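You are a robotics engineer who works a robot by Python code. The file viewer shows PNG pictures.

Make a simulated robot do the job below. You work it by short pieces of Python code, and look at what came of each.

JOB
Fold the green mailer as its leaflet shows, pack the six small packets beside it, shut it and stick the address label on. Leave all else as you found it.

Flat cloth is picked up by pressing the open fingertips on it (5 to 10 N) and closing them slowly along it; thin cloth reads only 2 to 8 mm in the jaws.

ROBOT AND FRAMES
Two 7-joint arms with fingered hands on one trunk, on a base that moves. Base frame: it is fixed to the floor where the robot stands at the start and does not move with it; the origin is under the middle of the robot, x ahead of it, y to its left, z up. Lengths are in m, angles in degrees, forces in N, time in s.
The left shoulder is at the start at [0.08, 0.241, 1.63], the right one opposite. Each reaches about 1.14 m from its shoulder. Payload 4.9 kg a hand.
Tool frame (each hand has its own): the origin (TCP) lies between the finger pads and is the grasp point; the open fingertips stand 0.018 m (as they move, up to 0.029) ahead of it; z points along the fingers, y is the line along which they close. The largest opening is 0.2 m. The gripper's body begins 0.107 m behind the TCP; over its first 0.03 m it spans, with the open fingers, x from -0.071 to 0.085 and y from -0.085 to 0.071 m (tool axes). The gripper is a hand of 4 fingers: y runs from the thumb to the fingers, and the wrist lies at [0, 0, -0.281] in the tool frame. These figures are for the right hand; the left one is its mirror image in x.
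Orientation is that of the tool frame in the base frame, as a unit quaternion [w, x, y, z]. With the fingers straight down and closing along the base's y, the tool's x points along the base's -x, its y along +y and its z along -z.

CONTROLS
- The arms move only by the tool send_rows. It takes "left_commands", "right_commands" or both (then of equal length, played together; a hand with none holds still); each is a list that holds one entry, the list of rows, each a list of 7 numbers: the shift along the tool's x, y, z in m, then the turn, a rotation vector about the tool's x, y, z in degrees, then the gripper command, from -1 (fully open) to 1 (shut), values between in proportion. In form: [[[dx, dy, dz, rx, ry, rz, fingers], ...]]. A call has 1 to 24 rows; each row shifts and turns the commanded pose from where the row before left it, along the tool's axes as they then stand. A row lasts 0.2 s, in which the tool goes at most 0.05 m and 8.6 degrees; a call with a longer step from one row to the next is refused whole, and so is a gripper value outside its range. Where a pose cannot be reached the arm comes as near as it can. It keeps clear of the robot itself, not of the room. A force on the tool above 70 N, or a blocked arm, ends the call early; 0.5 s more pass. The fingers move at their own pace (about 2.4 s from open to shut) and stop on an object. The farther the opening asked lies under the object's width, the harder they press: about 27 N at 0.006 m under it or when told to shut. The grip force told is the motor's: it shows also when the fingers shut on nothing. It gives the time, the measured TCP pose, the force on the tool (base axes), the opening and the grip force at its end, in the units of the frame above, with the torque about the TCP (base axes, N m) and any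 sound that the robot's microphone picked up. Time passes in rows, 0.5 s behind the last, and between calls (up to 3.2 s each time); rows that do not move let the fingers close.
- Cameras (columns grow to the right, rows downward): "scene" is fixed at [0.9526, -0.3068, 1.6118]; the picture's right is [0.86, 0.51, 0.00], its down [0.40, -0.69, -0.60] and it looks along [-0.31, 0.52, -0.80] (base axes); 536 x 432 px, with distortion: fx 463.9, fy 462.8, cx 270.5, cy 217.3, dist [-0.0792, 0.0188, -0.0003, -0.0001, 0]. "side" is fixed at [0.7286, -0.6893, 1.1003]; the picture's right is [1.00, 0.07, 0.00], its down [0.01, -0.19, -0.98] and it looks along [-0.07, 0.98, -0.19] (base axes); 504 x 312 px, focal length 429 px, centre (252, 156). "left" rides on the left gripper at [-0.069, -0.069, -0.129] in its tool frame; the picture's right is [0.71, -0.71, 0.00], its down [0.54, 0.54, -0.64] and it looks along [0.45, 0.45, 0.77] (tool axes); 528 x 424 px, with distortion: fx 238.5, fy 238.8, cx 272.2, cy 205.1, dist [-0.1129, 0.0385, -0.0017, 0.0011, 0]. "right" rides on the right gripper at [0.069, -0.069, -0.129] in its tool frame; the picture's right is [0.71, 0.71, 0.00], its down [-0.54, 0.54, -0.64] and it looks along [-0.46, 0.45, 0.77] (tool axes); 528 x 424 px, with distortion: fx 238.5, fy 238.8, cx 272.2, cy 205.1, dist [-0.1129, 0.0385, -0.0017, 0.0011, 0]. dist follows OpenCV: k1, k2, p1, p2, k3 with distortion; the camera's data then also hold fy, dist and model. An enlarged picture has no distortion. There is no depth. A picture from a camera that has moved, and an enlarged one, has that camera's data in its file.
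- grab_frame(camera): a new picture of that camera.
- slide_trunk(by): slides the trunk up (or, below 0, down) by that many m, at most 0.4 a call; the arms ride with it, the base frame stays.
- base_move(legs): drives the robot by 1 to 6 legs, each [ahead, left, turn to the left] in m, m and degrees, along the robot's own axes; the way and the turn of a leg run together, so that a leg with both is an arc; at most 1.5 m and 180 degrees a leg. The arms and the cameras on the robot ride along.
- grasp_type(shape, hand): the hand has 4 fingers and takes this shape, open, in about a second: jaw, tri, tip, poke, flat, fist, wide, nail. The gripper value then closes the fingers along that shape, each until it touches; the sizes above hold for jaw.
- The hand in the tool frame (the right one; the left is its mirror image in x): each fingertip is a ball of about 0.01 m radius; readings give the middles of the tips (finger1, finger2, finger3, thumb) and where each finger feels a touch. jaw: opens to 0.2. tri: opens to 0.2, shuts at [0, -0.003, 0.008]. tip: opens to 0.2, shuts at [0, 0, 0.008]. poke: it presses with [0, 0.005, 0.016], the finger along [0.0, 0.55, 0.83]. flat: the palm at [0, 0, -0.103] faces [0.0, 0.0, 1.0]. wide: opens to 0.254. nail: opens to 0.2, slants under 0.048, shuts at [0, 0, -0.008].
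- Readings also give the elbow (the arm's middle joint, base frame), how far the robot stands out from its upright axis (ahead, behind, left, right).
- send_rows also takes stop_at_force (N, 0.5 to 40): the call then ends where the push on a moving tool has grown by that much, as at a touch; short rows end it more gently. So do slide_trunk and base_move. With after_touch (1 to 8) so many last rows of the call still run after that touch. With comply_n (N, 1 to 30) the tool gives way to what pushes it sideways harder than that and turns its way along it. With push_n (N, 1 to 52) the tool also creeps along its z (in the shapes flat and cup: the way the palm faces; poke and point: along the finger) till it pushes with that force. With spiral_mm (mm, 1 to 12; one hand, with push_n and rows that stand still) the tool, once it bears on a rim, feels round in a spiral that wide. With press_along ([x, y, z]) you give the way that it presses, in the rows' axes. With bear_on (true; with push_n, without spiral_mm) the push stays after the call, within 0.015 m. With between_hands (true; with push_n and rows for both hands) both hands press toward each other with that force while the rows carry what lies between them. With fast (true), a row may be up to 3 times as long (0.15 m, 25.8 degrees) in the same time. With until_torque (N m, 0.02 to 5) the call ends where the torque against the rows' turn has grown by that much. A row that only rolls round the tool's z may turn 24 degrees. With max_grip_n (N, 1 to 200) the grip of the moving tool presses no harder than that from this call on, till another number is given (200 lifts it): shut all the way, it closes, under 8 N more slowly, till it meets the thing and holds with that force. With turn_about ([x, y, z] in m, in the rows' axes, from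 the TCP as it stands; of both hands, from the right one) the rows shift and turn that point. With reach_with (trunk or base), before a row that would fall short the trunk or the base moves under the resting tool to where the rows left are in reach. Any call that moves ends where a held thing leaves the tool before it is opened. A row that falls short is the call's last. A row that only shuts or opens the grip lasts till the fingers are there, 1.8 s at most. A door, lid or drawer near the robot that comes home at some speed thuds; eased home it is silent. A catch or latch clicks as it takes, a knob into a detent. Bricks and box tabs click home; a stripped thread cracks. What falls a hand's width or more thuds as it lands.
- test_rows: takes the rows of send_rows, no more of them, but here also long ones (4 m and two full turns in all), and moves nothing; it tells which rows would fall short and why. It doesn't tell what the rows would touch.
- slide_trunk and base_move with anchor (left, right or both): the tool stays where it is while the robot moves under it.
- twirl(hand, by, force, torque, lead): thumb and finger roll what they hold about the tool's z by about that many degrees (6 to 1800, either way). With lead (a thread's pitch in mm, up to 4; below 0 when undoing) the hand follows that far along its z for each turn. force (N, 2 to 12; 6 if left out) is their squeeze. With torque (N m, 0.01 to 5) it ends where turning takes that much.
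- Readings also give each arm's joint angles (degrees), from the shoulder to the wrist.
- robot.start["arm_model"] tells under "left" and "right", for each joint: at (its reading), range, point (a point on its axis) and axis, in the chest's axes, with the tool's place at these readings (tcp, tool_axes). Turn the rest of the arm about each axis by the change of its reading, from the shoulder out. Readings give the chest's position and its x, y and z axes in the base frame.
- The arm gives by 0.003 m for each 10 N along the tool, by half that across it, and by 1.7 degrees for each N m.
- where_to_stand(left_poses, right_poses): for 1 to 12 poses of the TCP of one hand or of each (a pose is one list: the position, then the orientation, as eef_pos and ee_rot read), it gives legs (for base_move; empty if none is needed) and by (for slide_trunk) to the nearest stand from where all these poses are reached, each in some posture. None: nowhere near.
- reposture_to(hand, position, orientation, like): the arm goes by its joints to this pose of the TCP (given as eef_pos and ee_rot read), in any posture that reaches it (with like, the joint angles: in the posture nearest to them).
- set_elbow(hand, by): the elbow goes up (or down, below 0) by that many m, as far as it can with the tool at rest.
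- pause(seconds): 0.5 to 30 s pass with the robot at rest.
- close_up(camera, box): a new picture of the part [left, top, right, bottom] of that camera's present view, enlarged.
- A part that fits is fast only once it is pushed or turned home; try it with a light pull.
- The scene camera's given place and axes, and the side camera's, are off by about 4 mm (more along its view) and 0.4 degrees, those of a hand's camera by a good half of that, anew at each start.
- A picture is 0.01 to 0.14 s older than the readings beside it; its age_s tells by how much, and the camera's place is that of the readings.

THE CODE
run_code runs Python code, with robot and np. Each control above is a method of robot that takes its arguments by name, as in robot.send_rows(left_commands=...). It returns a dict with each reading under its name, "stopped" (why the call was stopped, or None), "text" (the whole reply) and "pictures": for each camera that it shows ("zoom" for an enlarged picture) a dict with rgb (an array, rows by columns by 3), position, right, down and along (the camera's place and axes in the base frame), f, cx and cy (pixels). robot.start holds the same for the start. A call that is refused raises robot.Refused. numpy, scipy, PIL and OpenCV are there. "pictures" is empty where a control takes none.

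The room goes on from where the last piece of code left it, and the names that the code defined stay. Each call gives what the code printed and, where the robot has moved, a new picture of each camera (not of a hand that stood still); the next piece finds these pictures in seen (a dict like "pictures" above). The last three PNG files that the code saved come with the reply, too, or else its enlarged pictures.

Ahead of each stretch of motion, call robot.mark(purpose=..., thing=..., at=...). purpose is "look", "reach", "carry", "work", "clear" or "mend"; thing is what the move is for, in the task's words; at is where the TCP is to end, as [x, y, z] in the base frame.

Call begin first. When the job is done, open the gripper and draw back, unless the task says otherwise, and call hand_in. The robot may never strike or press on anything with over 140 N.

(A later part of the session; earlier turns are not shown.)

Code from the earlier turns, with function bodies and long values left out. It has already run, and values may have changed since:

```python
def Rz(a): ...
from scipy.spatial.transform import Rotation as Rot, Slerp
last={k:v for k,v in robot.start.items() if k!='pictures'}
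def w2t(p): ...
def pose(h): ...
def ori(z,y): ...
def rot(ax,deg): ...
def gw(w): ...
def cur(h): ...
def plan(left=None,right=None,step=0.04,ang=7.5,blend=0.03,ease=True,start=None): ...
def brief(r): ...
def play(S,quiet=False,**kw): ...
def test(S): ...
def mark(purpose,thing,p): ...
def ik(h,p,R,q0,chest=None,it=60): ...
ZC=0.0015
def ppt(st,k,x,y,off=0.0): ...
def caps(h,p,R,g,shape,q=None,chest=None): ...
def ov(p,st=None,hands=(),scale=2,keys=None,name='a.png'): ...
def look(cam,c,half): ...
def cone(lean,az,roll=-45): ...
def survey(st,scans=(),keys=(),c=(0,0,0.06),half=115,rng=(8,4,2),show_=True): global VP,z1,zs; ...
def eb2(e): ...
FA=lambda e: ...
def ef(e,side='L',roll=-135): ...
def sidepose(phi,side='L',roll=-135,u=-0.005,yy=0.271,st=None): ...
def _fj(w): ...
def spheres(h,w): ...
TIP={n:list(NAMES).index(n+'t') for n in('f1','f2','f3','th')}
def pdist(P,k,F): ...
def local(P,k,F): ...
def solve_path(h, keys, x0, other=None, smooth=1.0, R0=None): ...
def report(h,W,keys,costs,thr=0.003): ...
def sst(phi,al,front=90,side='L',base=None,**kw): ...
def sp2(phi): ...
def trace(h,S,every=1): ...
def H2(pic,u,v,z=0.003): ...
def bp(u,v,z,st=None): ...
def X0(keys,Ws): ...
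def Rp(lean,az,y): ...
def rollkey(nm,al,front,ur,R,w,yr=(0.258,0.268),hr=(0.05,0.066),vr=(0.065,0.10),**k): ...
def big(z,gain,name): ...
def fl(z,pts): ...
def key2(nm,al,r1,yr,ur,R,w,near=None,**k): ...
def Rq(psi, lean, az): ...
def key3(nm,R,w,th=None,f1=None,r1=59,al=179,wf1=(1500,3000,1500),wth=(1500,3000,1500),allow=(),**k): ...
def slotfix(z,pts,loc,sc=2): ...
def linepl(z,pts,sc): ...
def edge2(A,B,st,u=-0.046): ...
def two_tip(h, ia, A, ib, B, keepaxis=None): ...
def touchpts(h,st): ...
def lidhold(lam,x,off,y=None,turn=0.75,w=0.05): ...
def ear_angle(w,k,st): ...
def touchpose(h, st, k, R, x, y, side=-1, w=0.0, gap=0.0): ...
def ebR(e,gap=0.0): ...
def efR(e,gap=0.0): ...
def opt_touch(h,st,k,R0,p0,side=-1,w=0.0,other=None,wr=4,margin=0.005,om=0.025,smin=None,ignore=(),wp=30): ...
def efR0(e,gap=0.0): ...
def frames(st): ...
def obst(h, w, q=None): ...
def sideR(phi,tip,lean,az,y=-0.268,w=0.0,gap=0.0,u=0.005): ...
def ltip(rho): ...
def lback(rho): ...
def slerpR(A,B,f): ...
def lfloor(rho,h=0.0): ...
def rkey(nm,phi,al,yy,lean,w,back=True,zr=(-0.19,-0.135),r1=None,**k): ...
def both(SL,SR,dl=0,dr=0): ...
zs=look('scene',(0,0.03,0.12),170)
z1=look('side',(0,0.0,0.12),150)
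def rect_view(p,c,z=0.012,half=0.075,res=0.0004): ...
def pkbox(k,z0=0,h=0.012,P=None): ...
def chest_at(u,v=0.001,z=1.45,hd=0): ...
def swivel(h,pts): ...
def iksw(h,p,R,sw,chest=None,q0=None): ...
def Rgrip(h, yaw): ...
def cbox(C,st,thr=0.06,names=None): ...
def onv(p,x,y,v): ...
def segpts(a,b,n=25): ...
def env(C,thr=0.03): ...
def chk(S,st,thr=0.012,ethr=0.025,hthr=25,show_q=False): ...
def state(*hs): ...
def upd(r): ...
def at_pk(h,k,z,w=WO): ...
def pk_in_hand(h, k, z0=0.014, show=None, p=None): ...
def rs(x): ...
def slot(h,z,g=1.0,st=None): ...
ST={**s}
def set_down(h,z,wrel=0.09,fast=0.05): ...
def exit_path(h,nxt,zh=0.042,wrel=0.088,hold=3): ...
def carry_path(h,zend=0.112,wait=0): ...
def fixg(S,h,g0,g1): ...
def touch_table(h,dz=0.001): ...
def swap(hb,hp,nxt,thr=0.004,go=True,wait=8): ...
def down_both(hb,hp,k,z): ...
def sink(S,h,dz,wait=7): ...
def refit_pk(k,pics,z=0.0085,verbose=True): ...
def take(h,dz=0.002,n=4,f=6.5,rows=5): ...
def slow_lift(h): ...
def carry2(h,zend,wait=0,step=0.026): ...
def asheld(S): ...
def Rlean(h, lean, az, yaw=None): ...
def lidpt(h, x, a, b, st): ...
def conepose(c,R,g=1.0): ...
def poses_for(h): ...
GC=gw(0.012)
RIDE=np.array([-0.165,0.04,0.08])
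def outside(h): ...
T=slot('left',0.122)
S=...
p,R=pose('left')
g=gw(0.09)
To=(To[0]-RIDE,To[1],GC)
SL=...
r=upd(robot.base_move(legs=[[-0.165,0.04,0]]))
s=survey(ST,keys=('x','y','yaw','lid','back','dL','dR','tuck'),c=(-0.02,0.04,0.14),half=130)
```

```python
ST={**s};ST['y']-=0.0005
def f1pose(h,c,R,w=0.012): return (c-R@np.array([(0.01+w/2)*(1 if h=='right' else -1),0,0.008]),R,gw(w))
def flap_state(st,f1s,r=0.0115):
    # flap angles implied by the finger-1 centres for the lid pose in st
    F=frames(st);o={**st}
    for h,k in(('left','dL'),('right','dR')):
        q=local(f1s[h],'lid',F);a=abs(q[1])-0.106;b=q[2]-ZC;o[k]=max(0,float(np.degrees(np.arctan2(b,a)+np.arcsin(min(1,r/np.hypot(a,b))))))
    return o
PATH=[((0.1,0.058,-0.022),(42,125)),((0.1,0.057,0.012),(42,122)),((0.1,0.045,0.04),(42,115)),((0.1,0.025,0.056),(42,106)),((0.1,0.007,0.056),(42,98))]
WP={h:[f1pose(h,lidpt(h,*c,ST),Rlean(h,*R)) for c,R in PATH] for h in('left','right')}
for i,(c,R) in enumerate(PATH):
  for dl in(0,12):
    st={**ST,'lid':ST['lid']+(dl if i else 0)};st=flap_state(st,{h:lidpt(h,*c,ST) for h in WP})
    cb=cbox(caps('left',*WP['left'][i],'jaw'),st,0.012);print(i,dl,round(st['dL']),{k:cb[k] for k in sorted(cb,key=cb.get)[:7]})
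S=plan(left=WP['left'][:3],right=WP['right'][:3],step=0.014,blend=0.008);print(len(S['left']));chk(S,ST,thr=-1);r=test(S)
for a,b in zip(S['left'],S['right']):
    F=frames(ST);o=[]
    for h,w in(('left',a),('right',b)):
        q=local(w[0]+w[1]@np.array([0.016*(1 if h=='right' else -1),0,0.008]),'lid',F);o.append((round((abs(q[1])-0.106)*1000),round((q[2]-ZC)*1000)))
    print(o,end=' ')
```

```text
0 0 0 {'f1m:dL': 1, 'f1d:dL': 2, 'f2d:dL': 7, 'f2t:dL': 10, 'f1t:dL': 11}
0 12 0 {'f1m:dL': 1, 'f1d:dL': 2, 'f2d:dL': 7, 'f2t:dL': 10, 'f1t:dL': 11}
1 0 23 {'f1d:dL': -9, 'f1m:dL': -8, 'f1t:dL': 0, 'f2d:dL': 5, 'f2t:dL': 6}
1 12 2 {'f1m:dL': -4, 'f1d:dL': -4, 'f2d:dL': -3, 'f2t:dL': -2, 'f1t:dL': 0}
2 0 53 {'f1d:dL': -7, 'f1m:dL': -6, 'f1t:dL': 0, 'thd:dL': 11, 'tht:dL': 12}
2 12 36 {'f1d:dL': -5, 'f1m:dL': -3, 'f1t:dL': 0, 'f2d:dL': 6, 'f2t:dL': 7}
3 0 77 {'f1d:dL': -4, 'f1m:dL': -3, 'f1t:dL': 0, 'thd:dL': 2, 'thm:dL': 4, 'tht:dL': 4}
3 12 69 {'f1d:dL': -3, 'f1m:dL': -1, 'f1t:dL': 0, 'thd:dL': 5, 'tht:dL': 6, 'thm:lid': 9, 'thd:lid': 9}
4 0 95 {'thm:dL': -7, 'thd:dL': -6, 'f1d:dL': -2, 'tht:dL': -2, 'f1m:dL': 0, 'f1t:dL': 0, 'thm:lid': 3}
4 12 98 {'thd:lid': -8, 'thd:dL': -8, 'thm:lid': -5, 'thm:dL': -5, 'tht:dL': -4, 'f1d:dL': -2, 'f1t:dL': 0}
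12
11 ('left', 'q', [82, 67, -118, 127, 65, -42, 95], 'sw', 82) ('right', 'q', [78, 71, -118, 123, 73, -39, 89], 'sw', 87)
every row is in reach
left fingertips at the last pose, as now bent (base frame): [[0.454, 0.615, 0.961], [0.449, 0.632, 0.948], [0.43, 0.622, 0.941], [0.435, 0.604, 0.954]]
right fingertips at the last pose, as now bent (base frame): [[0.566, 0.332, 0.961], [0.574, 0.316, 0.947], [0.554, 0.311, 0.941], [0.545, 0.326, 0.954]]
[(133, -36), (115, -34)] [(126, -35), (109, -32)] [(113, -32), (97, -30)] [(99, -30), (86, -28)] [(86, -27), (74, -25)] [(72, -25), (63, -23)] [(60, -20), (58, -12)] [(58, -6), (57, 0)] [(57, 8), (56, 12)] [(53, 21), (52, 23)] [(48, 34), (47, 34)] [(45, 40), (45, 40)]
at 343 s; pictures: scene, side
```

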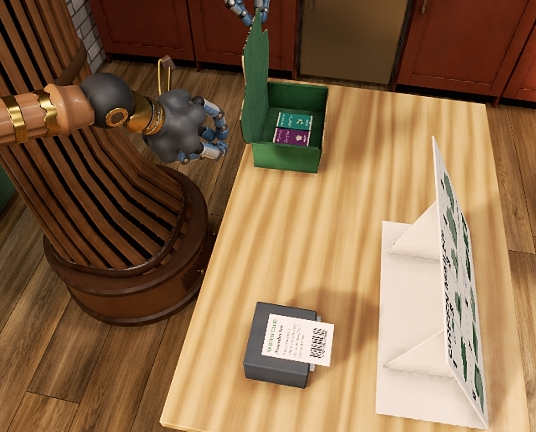

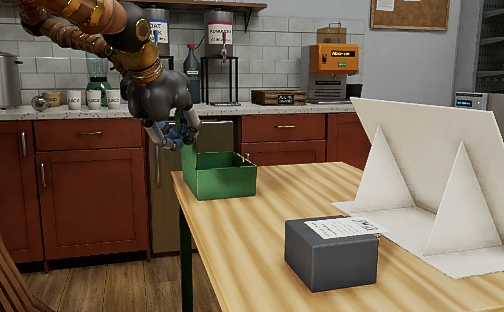

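```python
def Rc_(h,lean,az,dr=0,yaw=None):
    sg=1 if h=='left' else -1;return Rz(np.radians(ST['yaw'] if yaw is None else yaw))@cone(lean,az*sg,(-135+dr)*sg)
def on_flap(h,st,x,d,R,gap=0.0,w=0.012):
    # cone whose nearest part touches the dust flap's outer face; cone centre faces (x from lid hinge, d from the crease)
    k='dL' if h=='left' else 'dR';sg=1 if h=='left' else -1;F=frames(st);n=F[k][0][:,2]
    P,rad,N=spheres(h,w);c=ppt(st,k,-0.156-x,sg*(0.106+d),0);Q=P@R.T-R[:,2]*0.008
    m=Q@n+rad;tipi=[TIP[f] for f in('f1','f2','f3','th')];off=m[tipi].max()+0.0015+gap
    p=c-n*off-R[:,2]*0.008
    return (p,R,gw(w))
for lean in(55,65):
  for th,az in((0,132),(25,128),(50,118),(75,105),(96,95)):
    st={**ST,'dL':th,'dR':th};o=[]
    for h in('left','right'):
        w=on_flap(h,st,0.095,0.055,Rc_(h,lean,az));q,e=ik(h,w[0],w[1],last[h+'_joint angles'],None,200)
        o.append((round(e,3),q.round().astype(int).tolist()))
        if h=='left':cb=cbox(caps(h,*w,'jaw',q),st,0.012)
    print(lean,th,az,{k:cb[k] for k in sorted(cb,key=cb.get)[:6]},o)
  for al in(62,50,42,36):
    st={**ST,'dL':95,'dR':95,'lid':93.5-al};w=on_flap('left',st,0.095,0.045,Rc_('left',lean,92));cb=cbox(caps('left',*w,'jaw'),st,0.012);print('  alpha',al,{k:cb[k] for k in sorted(cb,key=cb.get) if not k.endswith('dL')})
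```

```text
55 0 132 {'f1d:dL': -9, 'f1m:dL': -7, 'f1t:dL': 0, 'f2d:dL': 8, 'f2t:dL': 10} [(np.float64(0.0), [106, 59, -136, 136, 38, -32, 133]), (np.float64(0.0), [106, 57, -131, 133, 52, -35, 119])]
55 25 128 {'f1d:dL': -4, 'f1m:dL': -1, 'f1t:dL': 0, 'thd:dL': 9, 'tht:dL': 10} [(np.float64(0.0), [106, 54, -129, 132, 54, -37, 117]), (np.float64(0.0), [100, 58, -126, 129, 63, -35, 112])]
55 50 118 {'f1d:dL': -2, 'f1t:dL': 0, 'thd:dL': 3, 'f1m:dL': 4, 'tht:dL': 5, 'thm:dL': 9} [(np.float64(0.0), [92, 62, -123, 125, 73, -32, 105]), (np.float64(0.0), [87, 65, -122, 122, 83, -30, 96])]
55 75 105 {'f1d:dL': -2, 'thd:dL': -2, 'f1t:dL': 0, 'tht:dL': 0, 'thm:dL': 2, 'f1m:dL': 7} [(np.float64(0.0), [80, 67, -119, 117, 98, -32, 82]), (np.float64(0.0), [77, 67, -117, 113, 105, -36, 75])]
55 96 95 {'thd:dL': -2, 'thm:dL': 0, 'tht:dL': 0, 'f1d:dL': 3, 'f1t:dL': 4} [(np.float64(0.0), [73, 67, -115, 111, 110, -39, 69]), (np.float64(0.0), [70, 67, -113, 107, 114, -44, 64])]
  alpha 62 {'thm:lid': 3, 'thd:lid': 3}
  alpha 50 {'thm:lid': 1, 'thd:lid': 2}
  alpha 42 {'thm:lid': 1, 'thd:lid': 2, 'f2d:sL': 10, 'f3d:sL': 10, 'f2d:rL': 10, 'f3d:rL': 10, 'f2t:sL': 11, 'f3t:sL': 11, 'f2t:rL': 11, 'f3t:rL': 11}
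  alpha 36 {'thm:lid': 1, 'thd:lid': 2, 'f3d:sL': 2, 'f3t:sL': 2, 'f3d:rL': 2, 'f3t:rL': 2, 'f2d:sL': 3, 'f2t:sL': 3, 'f2d:rL': 3, 'f2t:rL': 3, 'f2d:eFL': 8, 'f2t:eFL': 8, 'f2t:iL': 8, 'f3d:iL': 8, 'f3t:iL': 8, 'f2d:iL': 9}
65 0 132 {'f1d:dL': -7, 'f1m:dL': -4, 'f1t:dL': 0, 'f2d:dL': 6, 'f2t:dL': 8} [(np.float64(0.0), [106, 62, -141, 131, 38, -14, 132]), (np.float64(0.0), [106, 60, -136, 129, 67, -18, 103])]
65 25 128 {'f1d:dL': -2, 'f1t:dL': 0, 'f1m:dL': 3, 'f2d:dL': 9, 'f2t:dL': 10, 'thd:dL': 10} [(np.float64(0.0), [106, 58, -134, 128, 68, -20, 102]), (np.float64(0.0), [99, 61, -131, 124, 83, -18, 91])]
65 50 118 {'f1d:dL': -2, 'f1t:dL': 0, 'thd:dL': 4, 'tht:dL': 5, 'f1m:dL': 7, 'f2t:dL': 10} [(np.float64(0.0), [93, 63, -128, 121, 99, -19, 77]), (np.float64(0.0), [91, 61, -124, 117, 106, -26, 69])]
65 75 105 {'f1d:dL': -1, 'thd:dL': -1, 'f1t:dL': 0, 'tht:dL': 0, 'thm:dL': 6, 'f1m:dL': 10} [(np.float64(0.0), [85, 61, -120, 112, 114, -34, 61]), (np.float64(0.0), [82, 60, -117, 108, 118, -39, 57])]
65 96 95 {'thd:dL': -2, 'tht:dL': 0, 'f1d:dL': 4, 'f1t:dL': 4, 'thm:dL': 4, 'f3d:dL': 9} [(np.float64(0.0), [77, 61, -115, 106, 121, -43, 54]), (np.float64(0.0), [74, 60, -112, 102, 123, -48, 50])]
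  alpha 62 {'thm:lid': 6, 'thd:lid': 6}
  alpha 50 {'thm:lid': 5, 'thd:lid': 5}
  alpha 42 {'thm:lid': 4, 'thd:lid': 5, 'f2d:sL': 7, 'f3d:sL': 7, 'f2d:rL': 7, 'f3d:rL': 7, 'f2t:sL': 9, 'f3t:sL': 9, 'f2t:rL': 9, 'f3t:rL': 9, 'f2d:iL': 11, 'f3d:iL': 11, 'f3t:iL': 12}
  alpha 36 {'f3d:sL': -2, 'f3d:rL': -2, 'f2d:sL': -1, 'f3t:sL': -1, 'f2d:rL': -1, 'f3t:rL': -1, 'f2t:sL': 0, 'f2t:rL': 0, 'thm:lid': 4, 'f2d:eFL': 4, 'f3d:iL': 4, 'f3t:iL': 4, 'thd:lid': 5, 'f2t:eFL': 5, 'f2d:iL': 5, 'f2t:iL': 5, 'f3d:eFL': 10, 'f3t:eFL': 11}
at 343 s; pictures: none, as the robot has not moved
```

```python
def implied(h,w,st):
    k='dL' if h=='left' else 'dR';P,rad,N=spheres(h,0.1*(1-w[2]));P=P@w[1].T+w[0];ans=(0,'-',None)
    for th in np.arange(130,-1,-1.0):
        F=frames({**st,k:th});d=pdist(P,k,F)-rad
        if d.min()<0:
            j=d.argmin();q=local(P[j],k,F);return (int(th),N[j],(round((-0.156-q[0])*1000),round((abs(q[1])-0.106)*1000)))
    return ans
PATH=[((0.09,0.062,-0.036),(52,116)),((0.09,0.060,-0.002),(53,114)),((0.09,0.052,0.028),(54,109)),((0.09,0.034,0.050),(55,101)),((0.09,0.013,0.054),(55,93))]
WP={h:[conepose(lidpt(h,*c,ST),Rc_(h,*R),GC) for c,R in PATH] for h in('left','right')}
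for i in range(5):
    print(i,[implied('left',WP['left'][i],{**ST,'lid':ST['lid']+dl}) for dl in(0,7,14,21)])
SA=plan(left=WP['left'][:1],right=WP['right'][:1],step=0.025,ease=False)
SB=plan(left=WP['left'][1:3],right=WP['right'][1:3],step=0.011,blend=0.008,ease=False,start={h:WP[h][0] for h in WP})
S={h:SA[h]+SB[h][1:] for h in WP};print(len(SA['left']),len(S['left']));chk(SA,ST,thr=0.012,show_q=False);chk(S,ST,thr=-1);r=test(S)
```

```text
0 [(3, 'f1m', (118, 70)), (0, '-', None), (0, '-', None), (0, '-', None)]
1 [(30, 'f1m', (118, 72)), (19, 'f1m', (120, 68)), (7, 'f1m', (121, 67)), (0, '-', None)]
2 [(52, 'f1d', (109, 72)), (45, 'f1d', (114, 64)), (34, 'f1d', (118, 57)), (21, 'f1d', (119, 53))]
3 [(75, 'f1e', (101, 71)), (72, 'f1e', (108, 59)), (67, 'f1e', (114, 48)), (58, 'f1e', (118, 37))]
4 [(99, 'the', (103, 40)), (104, 'thd', (116, 20)), (130, 'thm', (126, -6)), (130, 'the', (112, -3))]
6 12
3 ('right', {'f1d:dR': 10, 'f1m:dR': 11})
4 ('left', {'f1m:dL': 5, 'f1d:dL': 6}) ('right', {'f1m:dR': 1, 'f1d:dR': 2, 'f1t:dR': 11})
5 ('left', {'f1m:dL': -4, 'f1d:dL': -4, 'f1t:dL': 11}) ('left', 'q', [98, 65, -129, 131, 69, -33, 104], 'sw', 81) ('right', {'f1m:dR': -6, 'f1d:dR': -6, 'f1t:dR': 9}) ('right', 'q', [93, 68, -127, 127, 80, -31, 96], 'sw', 86)
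11 ('left', 'q', [87, 65, -121, 121, 89, -34, 88], 'sw', 82) ('right', 'q', [83, 65, -118, 117, 97, -37, 80], 'sw', 83)
every row is in reach
left fingertips at the last pose, as now bent (base frame): [[0.454, 0.62, 0.96], [0.445, 0.63, 0.942], [0.428, 0.615, 0.942], [0.437, 0.604, 0.959]]
right fingertips at the last pose, as now bent (base frame): [[0.569, 0.328, 0.959], [0.569, 0.315, 0.941], [0.548, 0.314, 0.941], [0.547, 0.327, 0.959]]
at 343 s; pictures: scene, side
```

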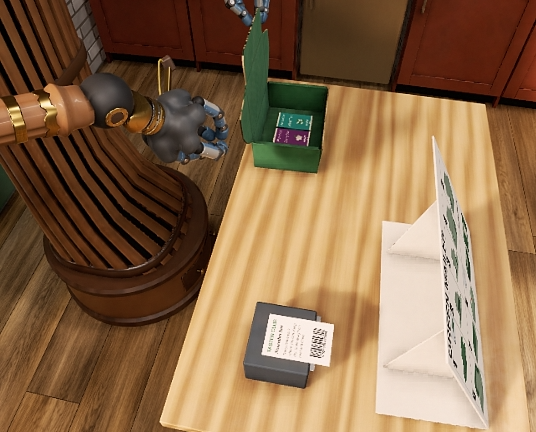

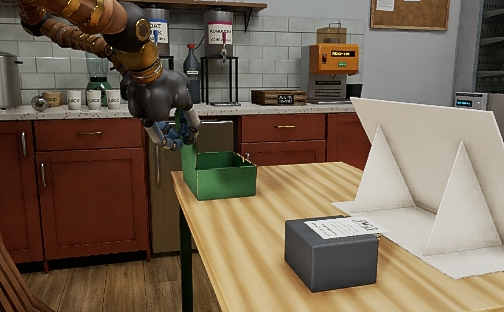

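```python
PATH=[((0.088,0.062,-0.044),(52,116)),((0.088,0.057,-0.010),(53,114)),((0.088,0.045,0.019),(54,109)),((0.088,0.030,0.042),(55,101)),((0.088,0.014,0.053),(55,93))]
WP={h:[conepose(lidpt(h,*c,ST),Rc_(h,*R),GC) for c,R in PATH] for h in('left','right')}
for i in range(1,5):
    print(i,[implied('left',WP['left'][i],{**ST,'lid':ST['lid']+dl}) for dl in(0,7,14)])
SA=plan(left=WP['left'][:1],right=WP['right'][:1],step=0.025,ease=False)
SB=plan(left=WP['left'][1:3],right=WP['right'][1:3],step=0.011,blend=0.008,ease=False,start={h:WP[h][0] for h in WP})
S={h:SA[h]+SB[h][1:] for h in WP};chk(SA,ST,thr=0.003)
mark('work',"mailer lid's dust flaps (fold in)",WP['right'][2][0])
r=play(S);state()
s=survey({**ST,'lid':5,'dL':40,'dR':40},scans=(('lid',np.arange(-10,35,1.5),('lid','tuck')),('dR',np.arange(0,90,2),('dR',)),('dL',np.arange(0,90,2),('dL',))),keys=('x','y','yaw','lid','back','dL','dR','tuck'),c=(-0.02,0.04,0.14),half=130)
ov(z1,s,name='b.png')
```

```text
1 [(26, 'f1m', (116, 66)), (14, 'f1m', (117, 64)), (1, 'f1m', (117, 65))]
2 [(53, 'f1m', (116, 68)), (44, 'f1m', (121, 59)), (32, 'f1m', (124, 53))]
3 [(77, 'f1e', (99, 62)), (73, 'f1e', (105, 51)), (68, 'f1e', (110, 39))]
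4 [(98, 'the', (101, 39)), (102, 'the', (106, 26)), (130, 'thm', (124, -7))]
5 ('left', 'q', [99, 65, -130, 131, 69, -33, 104], 'sw', 82) ('right', {'f1m:dR': 2, 'f1d:dR': 2}) ('right', 'q', [94, 68, -128, 128, 79, -31, 96], 'sw', 86)
t 346.8 stopped: None | left joints allow a turn about the tool's z of: [260.0, -80.0] | right joints allow a turn about the tool's z of: [140.0, -250.0]
left [-0.0628  0.1961  0.1723] w 0.0112 F [-0.5, -0.8, -0.3] gf 0.1 q [86.2, 66.9, -123.4, 122.7, 86.5, -30.4, 91.6] sw 85 None
right [-0.051  -0.1209  0.1718] w 0.0123 F [-1.1, 0.9, 0.2] gf 0.0 q [84.7, 65.3, -119.9, 118.6, 95.4, -35.9, 81.2] sw 83 None
lid best 26.0 score 0.082 median 0.015
dR best 8.0 score 0.088 median 0.057
dL best 6.0 score 0.099 median 0.074
{'x': 20.5, 'y': 42.9, 'yaw': 2.5, 'lid': 25.2, 'back': 85.3, 'dL': 5.0, 'dR': 3.8, 'tuck': -1.3} n 1407 med 0.78
at 347 s; pictures: scene, right, left, side, a.png, b.png
```

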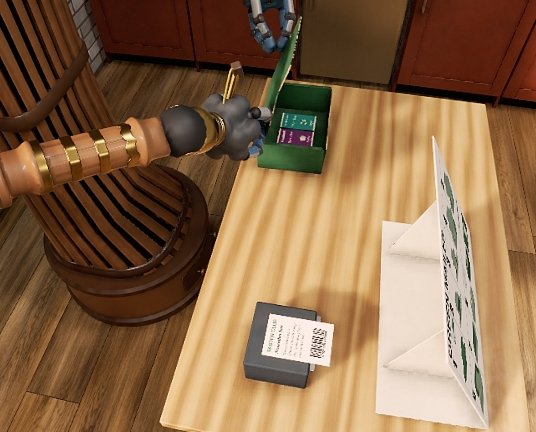

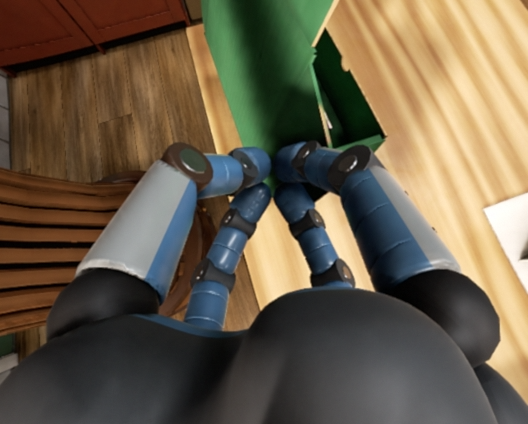

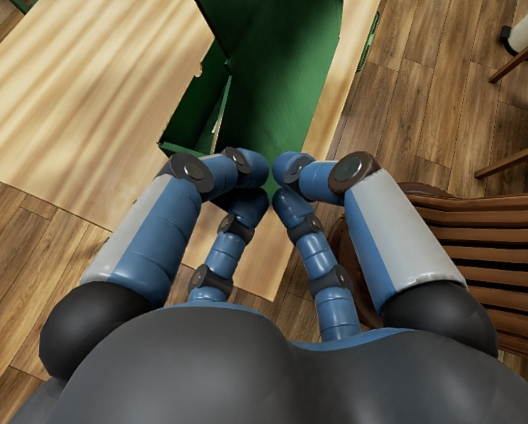

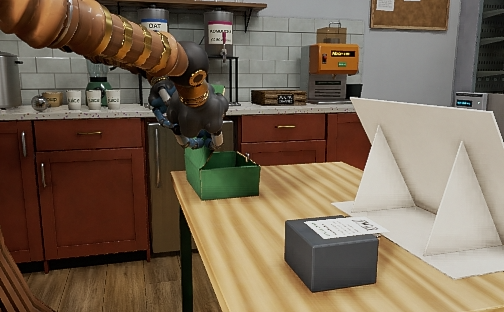

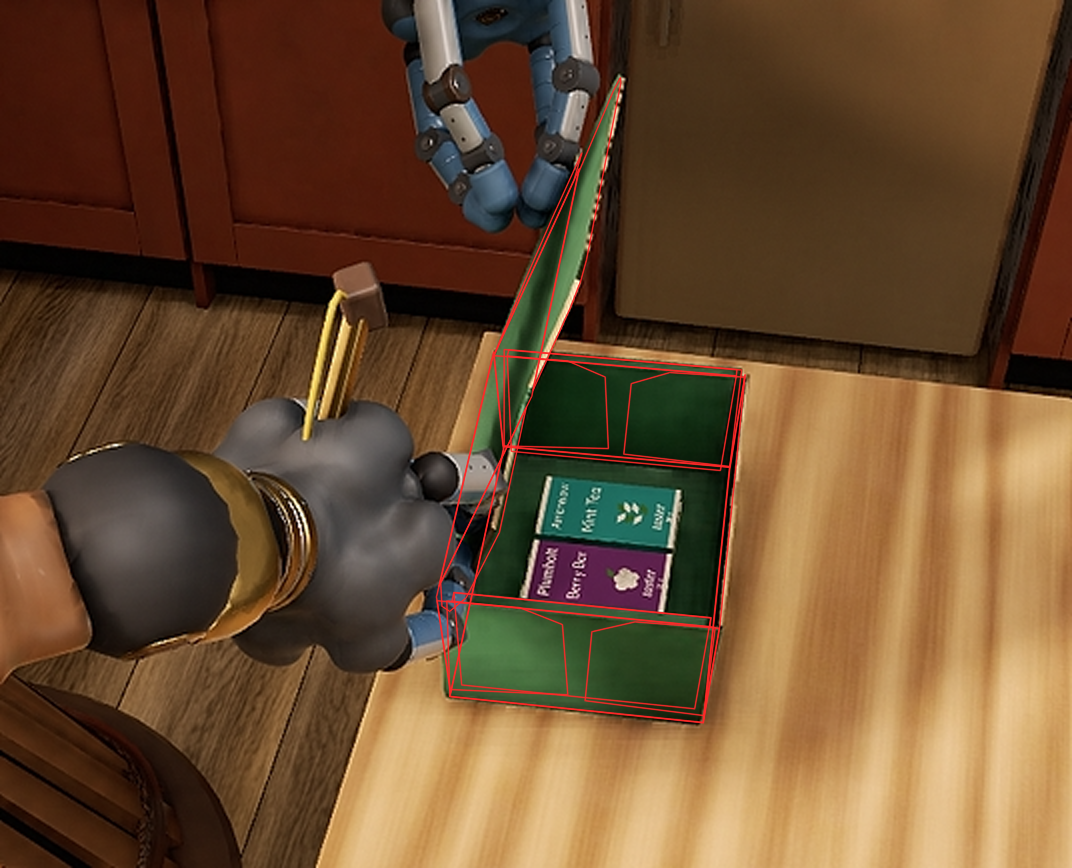

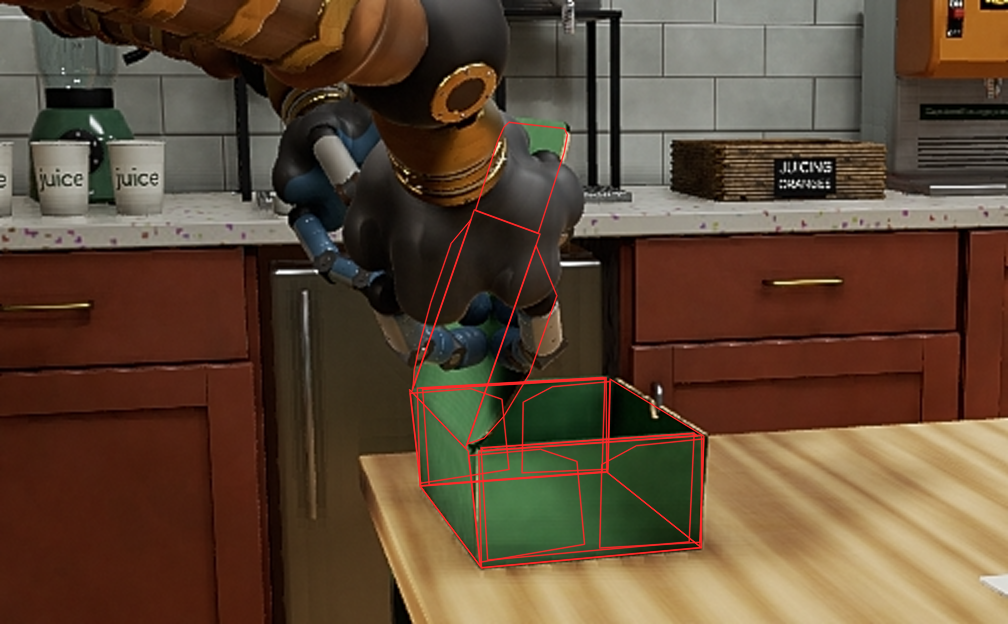

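```python
ST={**s}
def Rlid(h,st,pitch=33,swing=0):
    # 2+2 cone whose axis lies in the lid's plane, pointing inward and 'pitch' deg toward the hinge; swing>0 puts the wrist in front of the lid
    sg=1 if h=='left' else -1;Rl=frames(st)['lid'][0];X=-Rl[:,0];O=Rl[:,1]*sg;Nn=Rl[:,2]
    O2=np.cos(np.radians(swing))*O+np.sin(np.radians(swing))*Nn
    z=-(np.cos(np.radians(pitch))*O2+np.sin(np.radians(pitch))*X)
    return ori(z,X)@rot([0,0,1],-135*sg)
S12={**ST,'lid':12}
W={}
for h in('left','right'):
    p,R=pose(h);T=conepose(lidpt(h,0.09,0.102,0,S12),Rlid(h,S12),1.0)
    W[h]=[(p+(T[0]-p)*0.6-[0.004,0,0],slerpR(R,T[1],0.3),1.0),T];print(h,p.round(3),T[0].round(3),np.degrees(Rot.from_matrix(R.T@T[1]).magnitude()).round())
S=plan(**W,step=0.014,ang=6,blend=0.006,start={h:(*pose(h),1.0) for h in W});print(len(S['left']));chk(S,ST,thr=0.0)
mark('mend',"mailer lid's dust flaps (take them by the edges)",W['right'][1][0])
r=play(S,max_grip_n=18);state();print(last['left_fingertips'],last['right_fingertips'])
s=survey({**ST,'lid':12},scans=(('lid',np.arange(-10,30,1.0),('lid','tuck')),),keys=('x','y','yaw','lid','back','dL','dR','tuck'),c=(-0.02,0.04,0.14),half=130)
ov(VP[2],s,name='b.png');ov(VP[3],s,name='c.png')
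```

```text
left [-0.063  0.196  0.172] [-0.06   0.254  0.174] 20.0
right [-0.051 -0.121  0.172] [-0.042 -0.175  0.174] 21.0
7
6 ('left', 'q', [82, 65, -113, 104, 119, -58, 57], 'sw', 84) ('right', 'q', [77, 64, -109, 99, 120, -64, 55], 'sw', 82)
t 348.5 stopped: None | left joints allow a turn about the tool's z of: [230.0, -140.0] | right joints allow a turn about the tool's z of: [140.0, -230.0]
left [-0.0608  0.2548  0.1751] w 0.0002 F [-0.2, -0.8, -0.4] gf 18.2 q [82.8, 64.2, -112.8, 105.5, 117.5, -58.4, 58.4] sw 82 None
right [-0.0417 -0.1737  0.1746] w 0.0 F [0.4, -0.2, 0.0] gf 17.9 q [77.7, 63.6, -109.6, 99.9, 119.6, -63.6, 54.9] sw 82 None
[[-0.0101, 0.0, 0.0098], [-0.0002, 0.0095, 0.0085], [0.0101, 0.0007, 0.0088], [0.0, -0.0076, 0.0094]] [[0.0103, -0.0002, 0.01], [0.0005, 0.0097, 0.0087], [-0.0102, -0.0003, 0.0093], [-0.0008, -0.0093, 0.0088]]
lid best 7.0 score 0.066 median 0.035
{'x': 20.5, 'y': 42.7, 'yaw': 2.4, 'lid': 2.6, 'back': 87.2, 'dL': 3.4, 'dR': 0.8, 'tuck': 4.3} n 2048 med 0.73
at 348 s; pictures: scene, right, left, side, a.png, b.png, c.png
```

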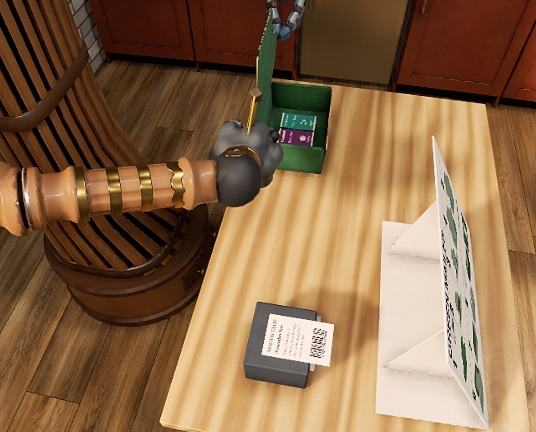

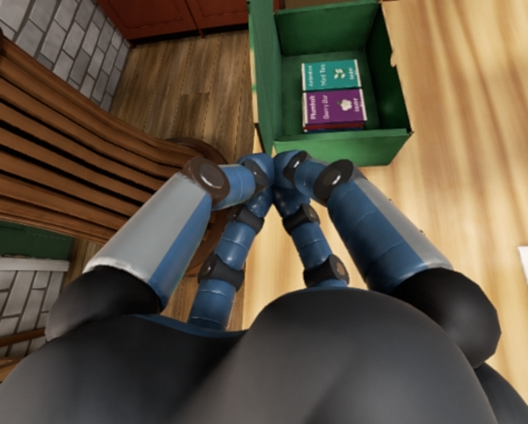

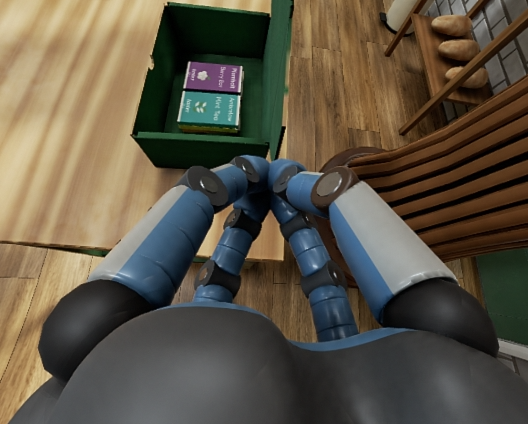

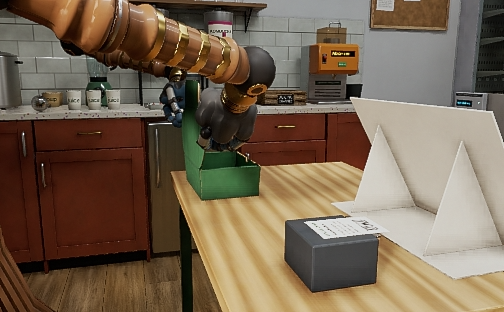

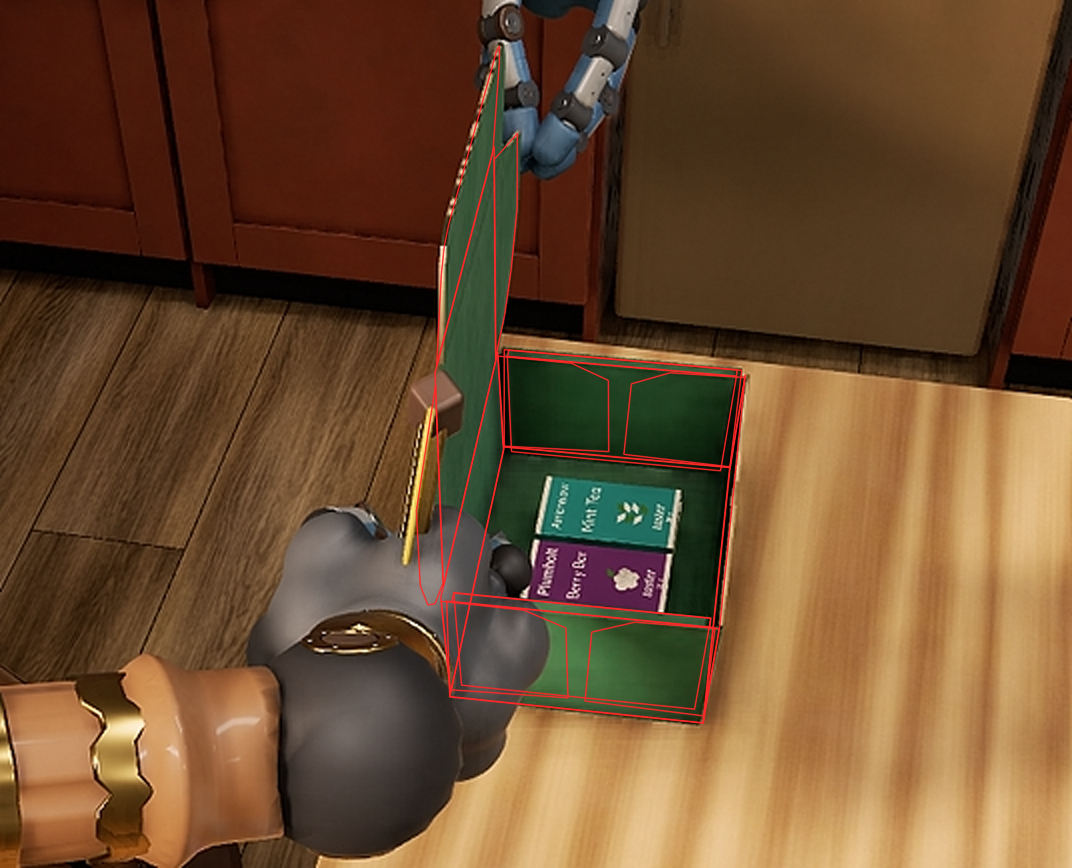

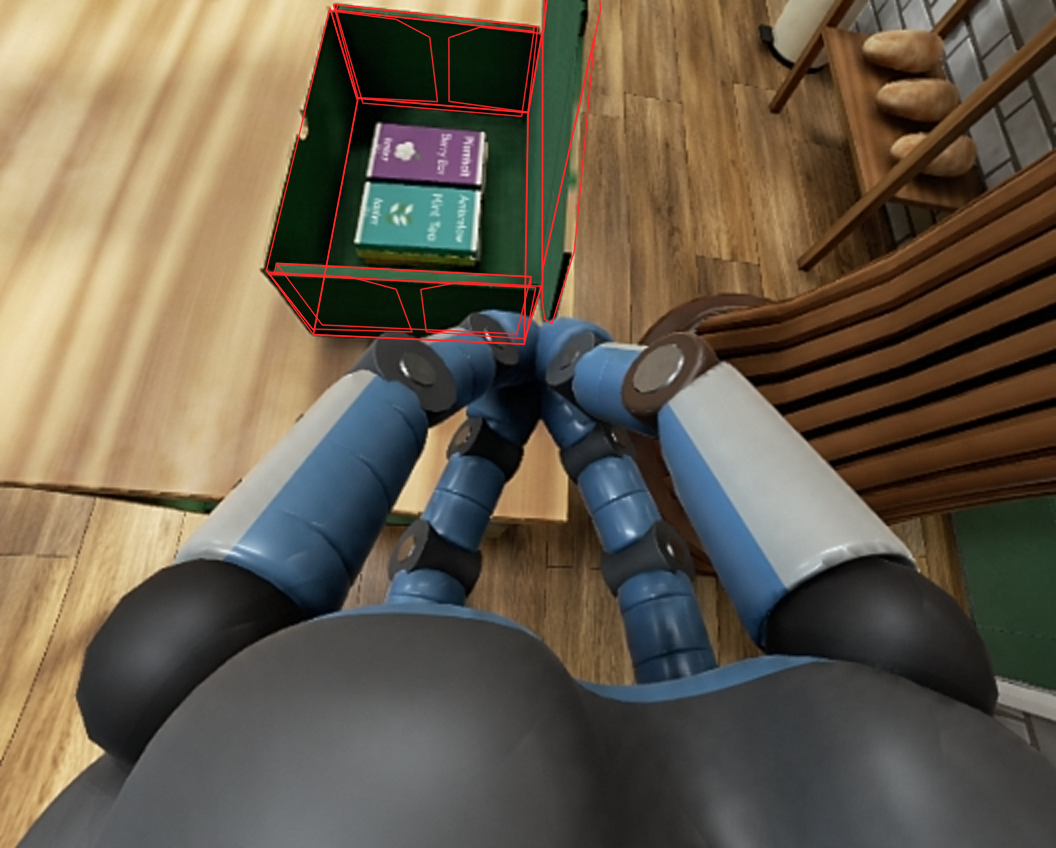

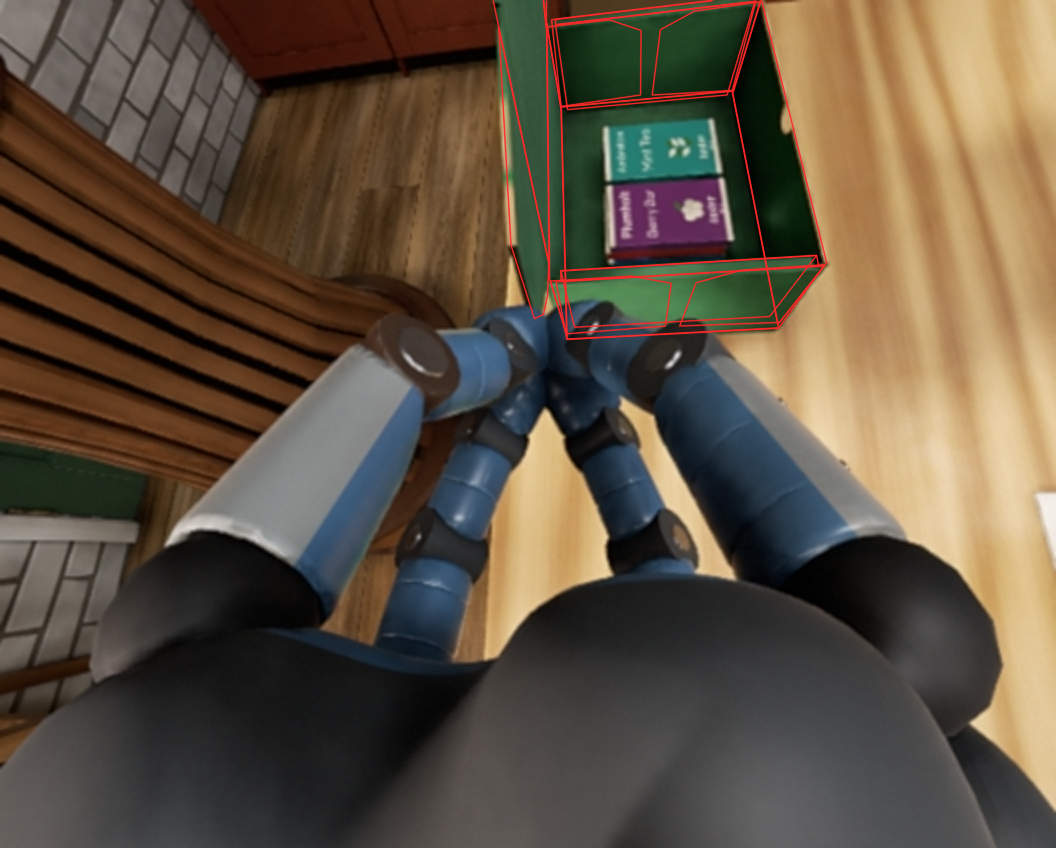

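```python
ST={**s};ST['y']-=0.0004
def groove(h,w=None):
    T=np.array(last[h+'_fingertips']);return (T[0]+T[3])/2
def gpose(h,c,R): return (c-R@groove(h),R,1.0)
F=frames(ST)
for h,k in(('left','dL'),('right','dR')):
    sg=1 if h=='left' else -1;p,R=pose(h);G=p+R@groove(h);q=local(G,'lid',F);E=local(ppt(ST,k,-0.156-0.098,sg*0.176),'lid',F)
    print(h,'groove x,a,b',np.round([-0.156-q[0],abs(q[1])-0.106,q[2]-ZC],4),'edge',np.round([abs(E[1])-0.106,E[2]-ZC],4))
zl=look('left',ppt(ST,'dL',-0.254,0.176),60);zr=look('right',ppt(ST,'dR',-0.254,-0.176),60)
ov(zl,ST,name='a.png');ov(zr,ST,name='b.png')
```

```text
left groove x,a,b [0.0946 0.0983 0.0099] edge [0.0699 0.0042]
right groove x,a,b [0.0947 0.0956 0.0098] edge [0.07   0.0009]
at 348 s; pictures: a.png, b.png
```

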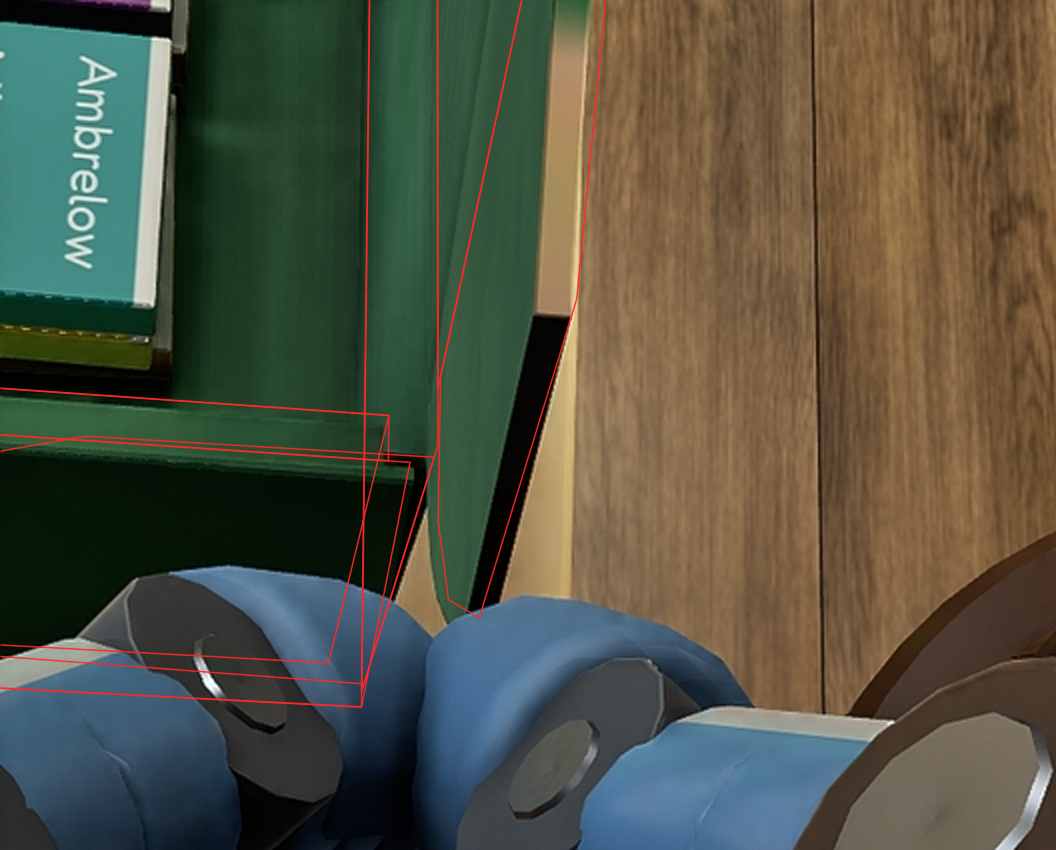

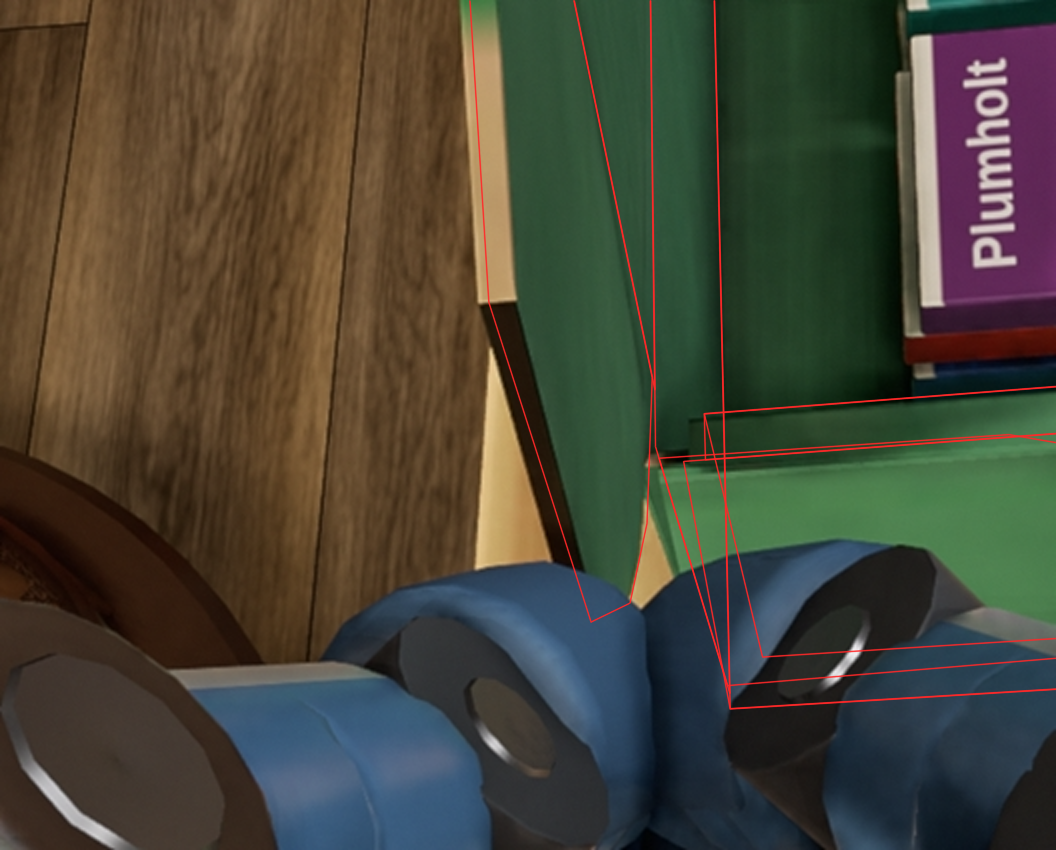

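```python
B0={'left':0.0036,'right':0.002};W={}
for h in('left','right'):
    R=slerpR(pose(h)[1],Rlid(h,ST),0.5)
    W[h]=[gpose(h,lidpt(h,0.096,0.088,B0[h],ST),R),gpose(h,lidpt(h,0.096,0.0775,B0[h],ST),R)]
S=plan(**W,step=0.006,blend=0.002,ease=False)
mark('work',"mailer lid's dust flaps (fold in)",W['right'][1][0])
r=play(S);state();print(last['left_fingertips'],last['right_fingertips'])
zl=look('left',ppt(ST,'dL',-0.254,0.176),60);zr=look('right',ppt(ST,'dR',-0.254,-0.176),60)
ov(zl,ST,name='a.png');ov(zr,ST,name='b.png')
```

```text
t 349.7 stopped: None | left joints allow a turn about the tool's z of: [230.0, -150.0] | right joints allow a turn about the tool's z of: [150.0, -230.0]
left [-0.0656  0.2347  0.1747] w 0.0002 F [-1.6, 2.8, -0.3] gf 17.8 q [83.3, 64.1, -114.2, 108.9, 114.7, -54.4, 58.6] sw 82 None
right [-0.0498 -0.1568  0.1741] w 0.0 F [0.8, -2.4, -0.3] gf 18.0 q [79.2, 62.8, -110.5, 103.5, 116.6, -60.7, 54.4] sw 80 None
[[-0.0091, 0.0002, 0.0089], [0.0005, 0.0104, 0.0092], [0.0108, 0.0006, 0.0087], [-0.0003, -0.0074, 0.0091]] [[0.0081, -0.0008, 0.0095], [0.0005, 0.0097, 0.0087], [-0.0106, 0.0017, 0.0098], [0.0, -0.0082, 0.0093]]
at 350 s; pictures: scene, right, left, side, a.png, b.png
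```

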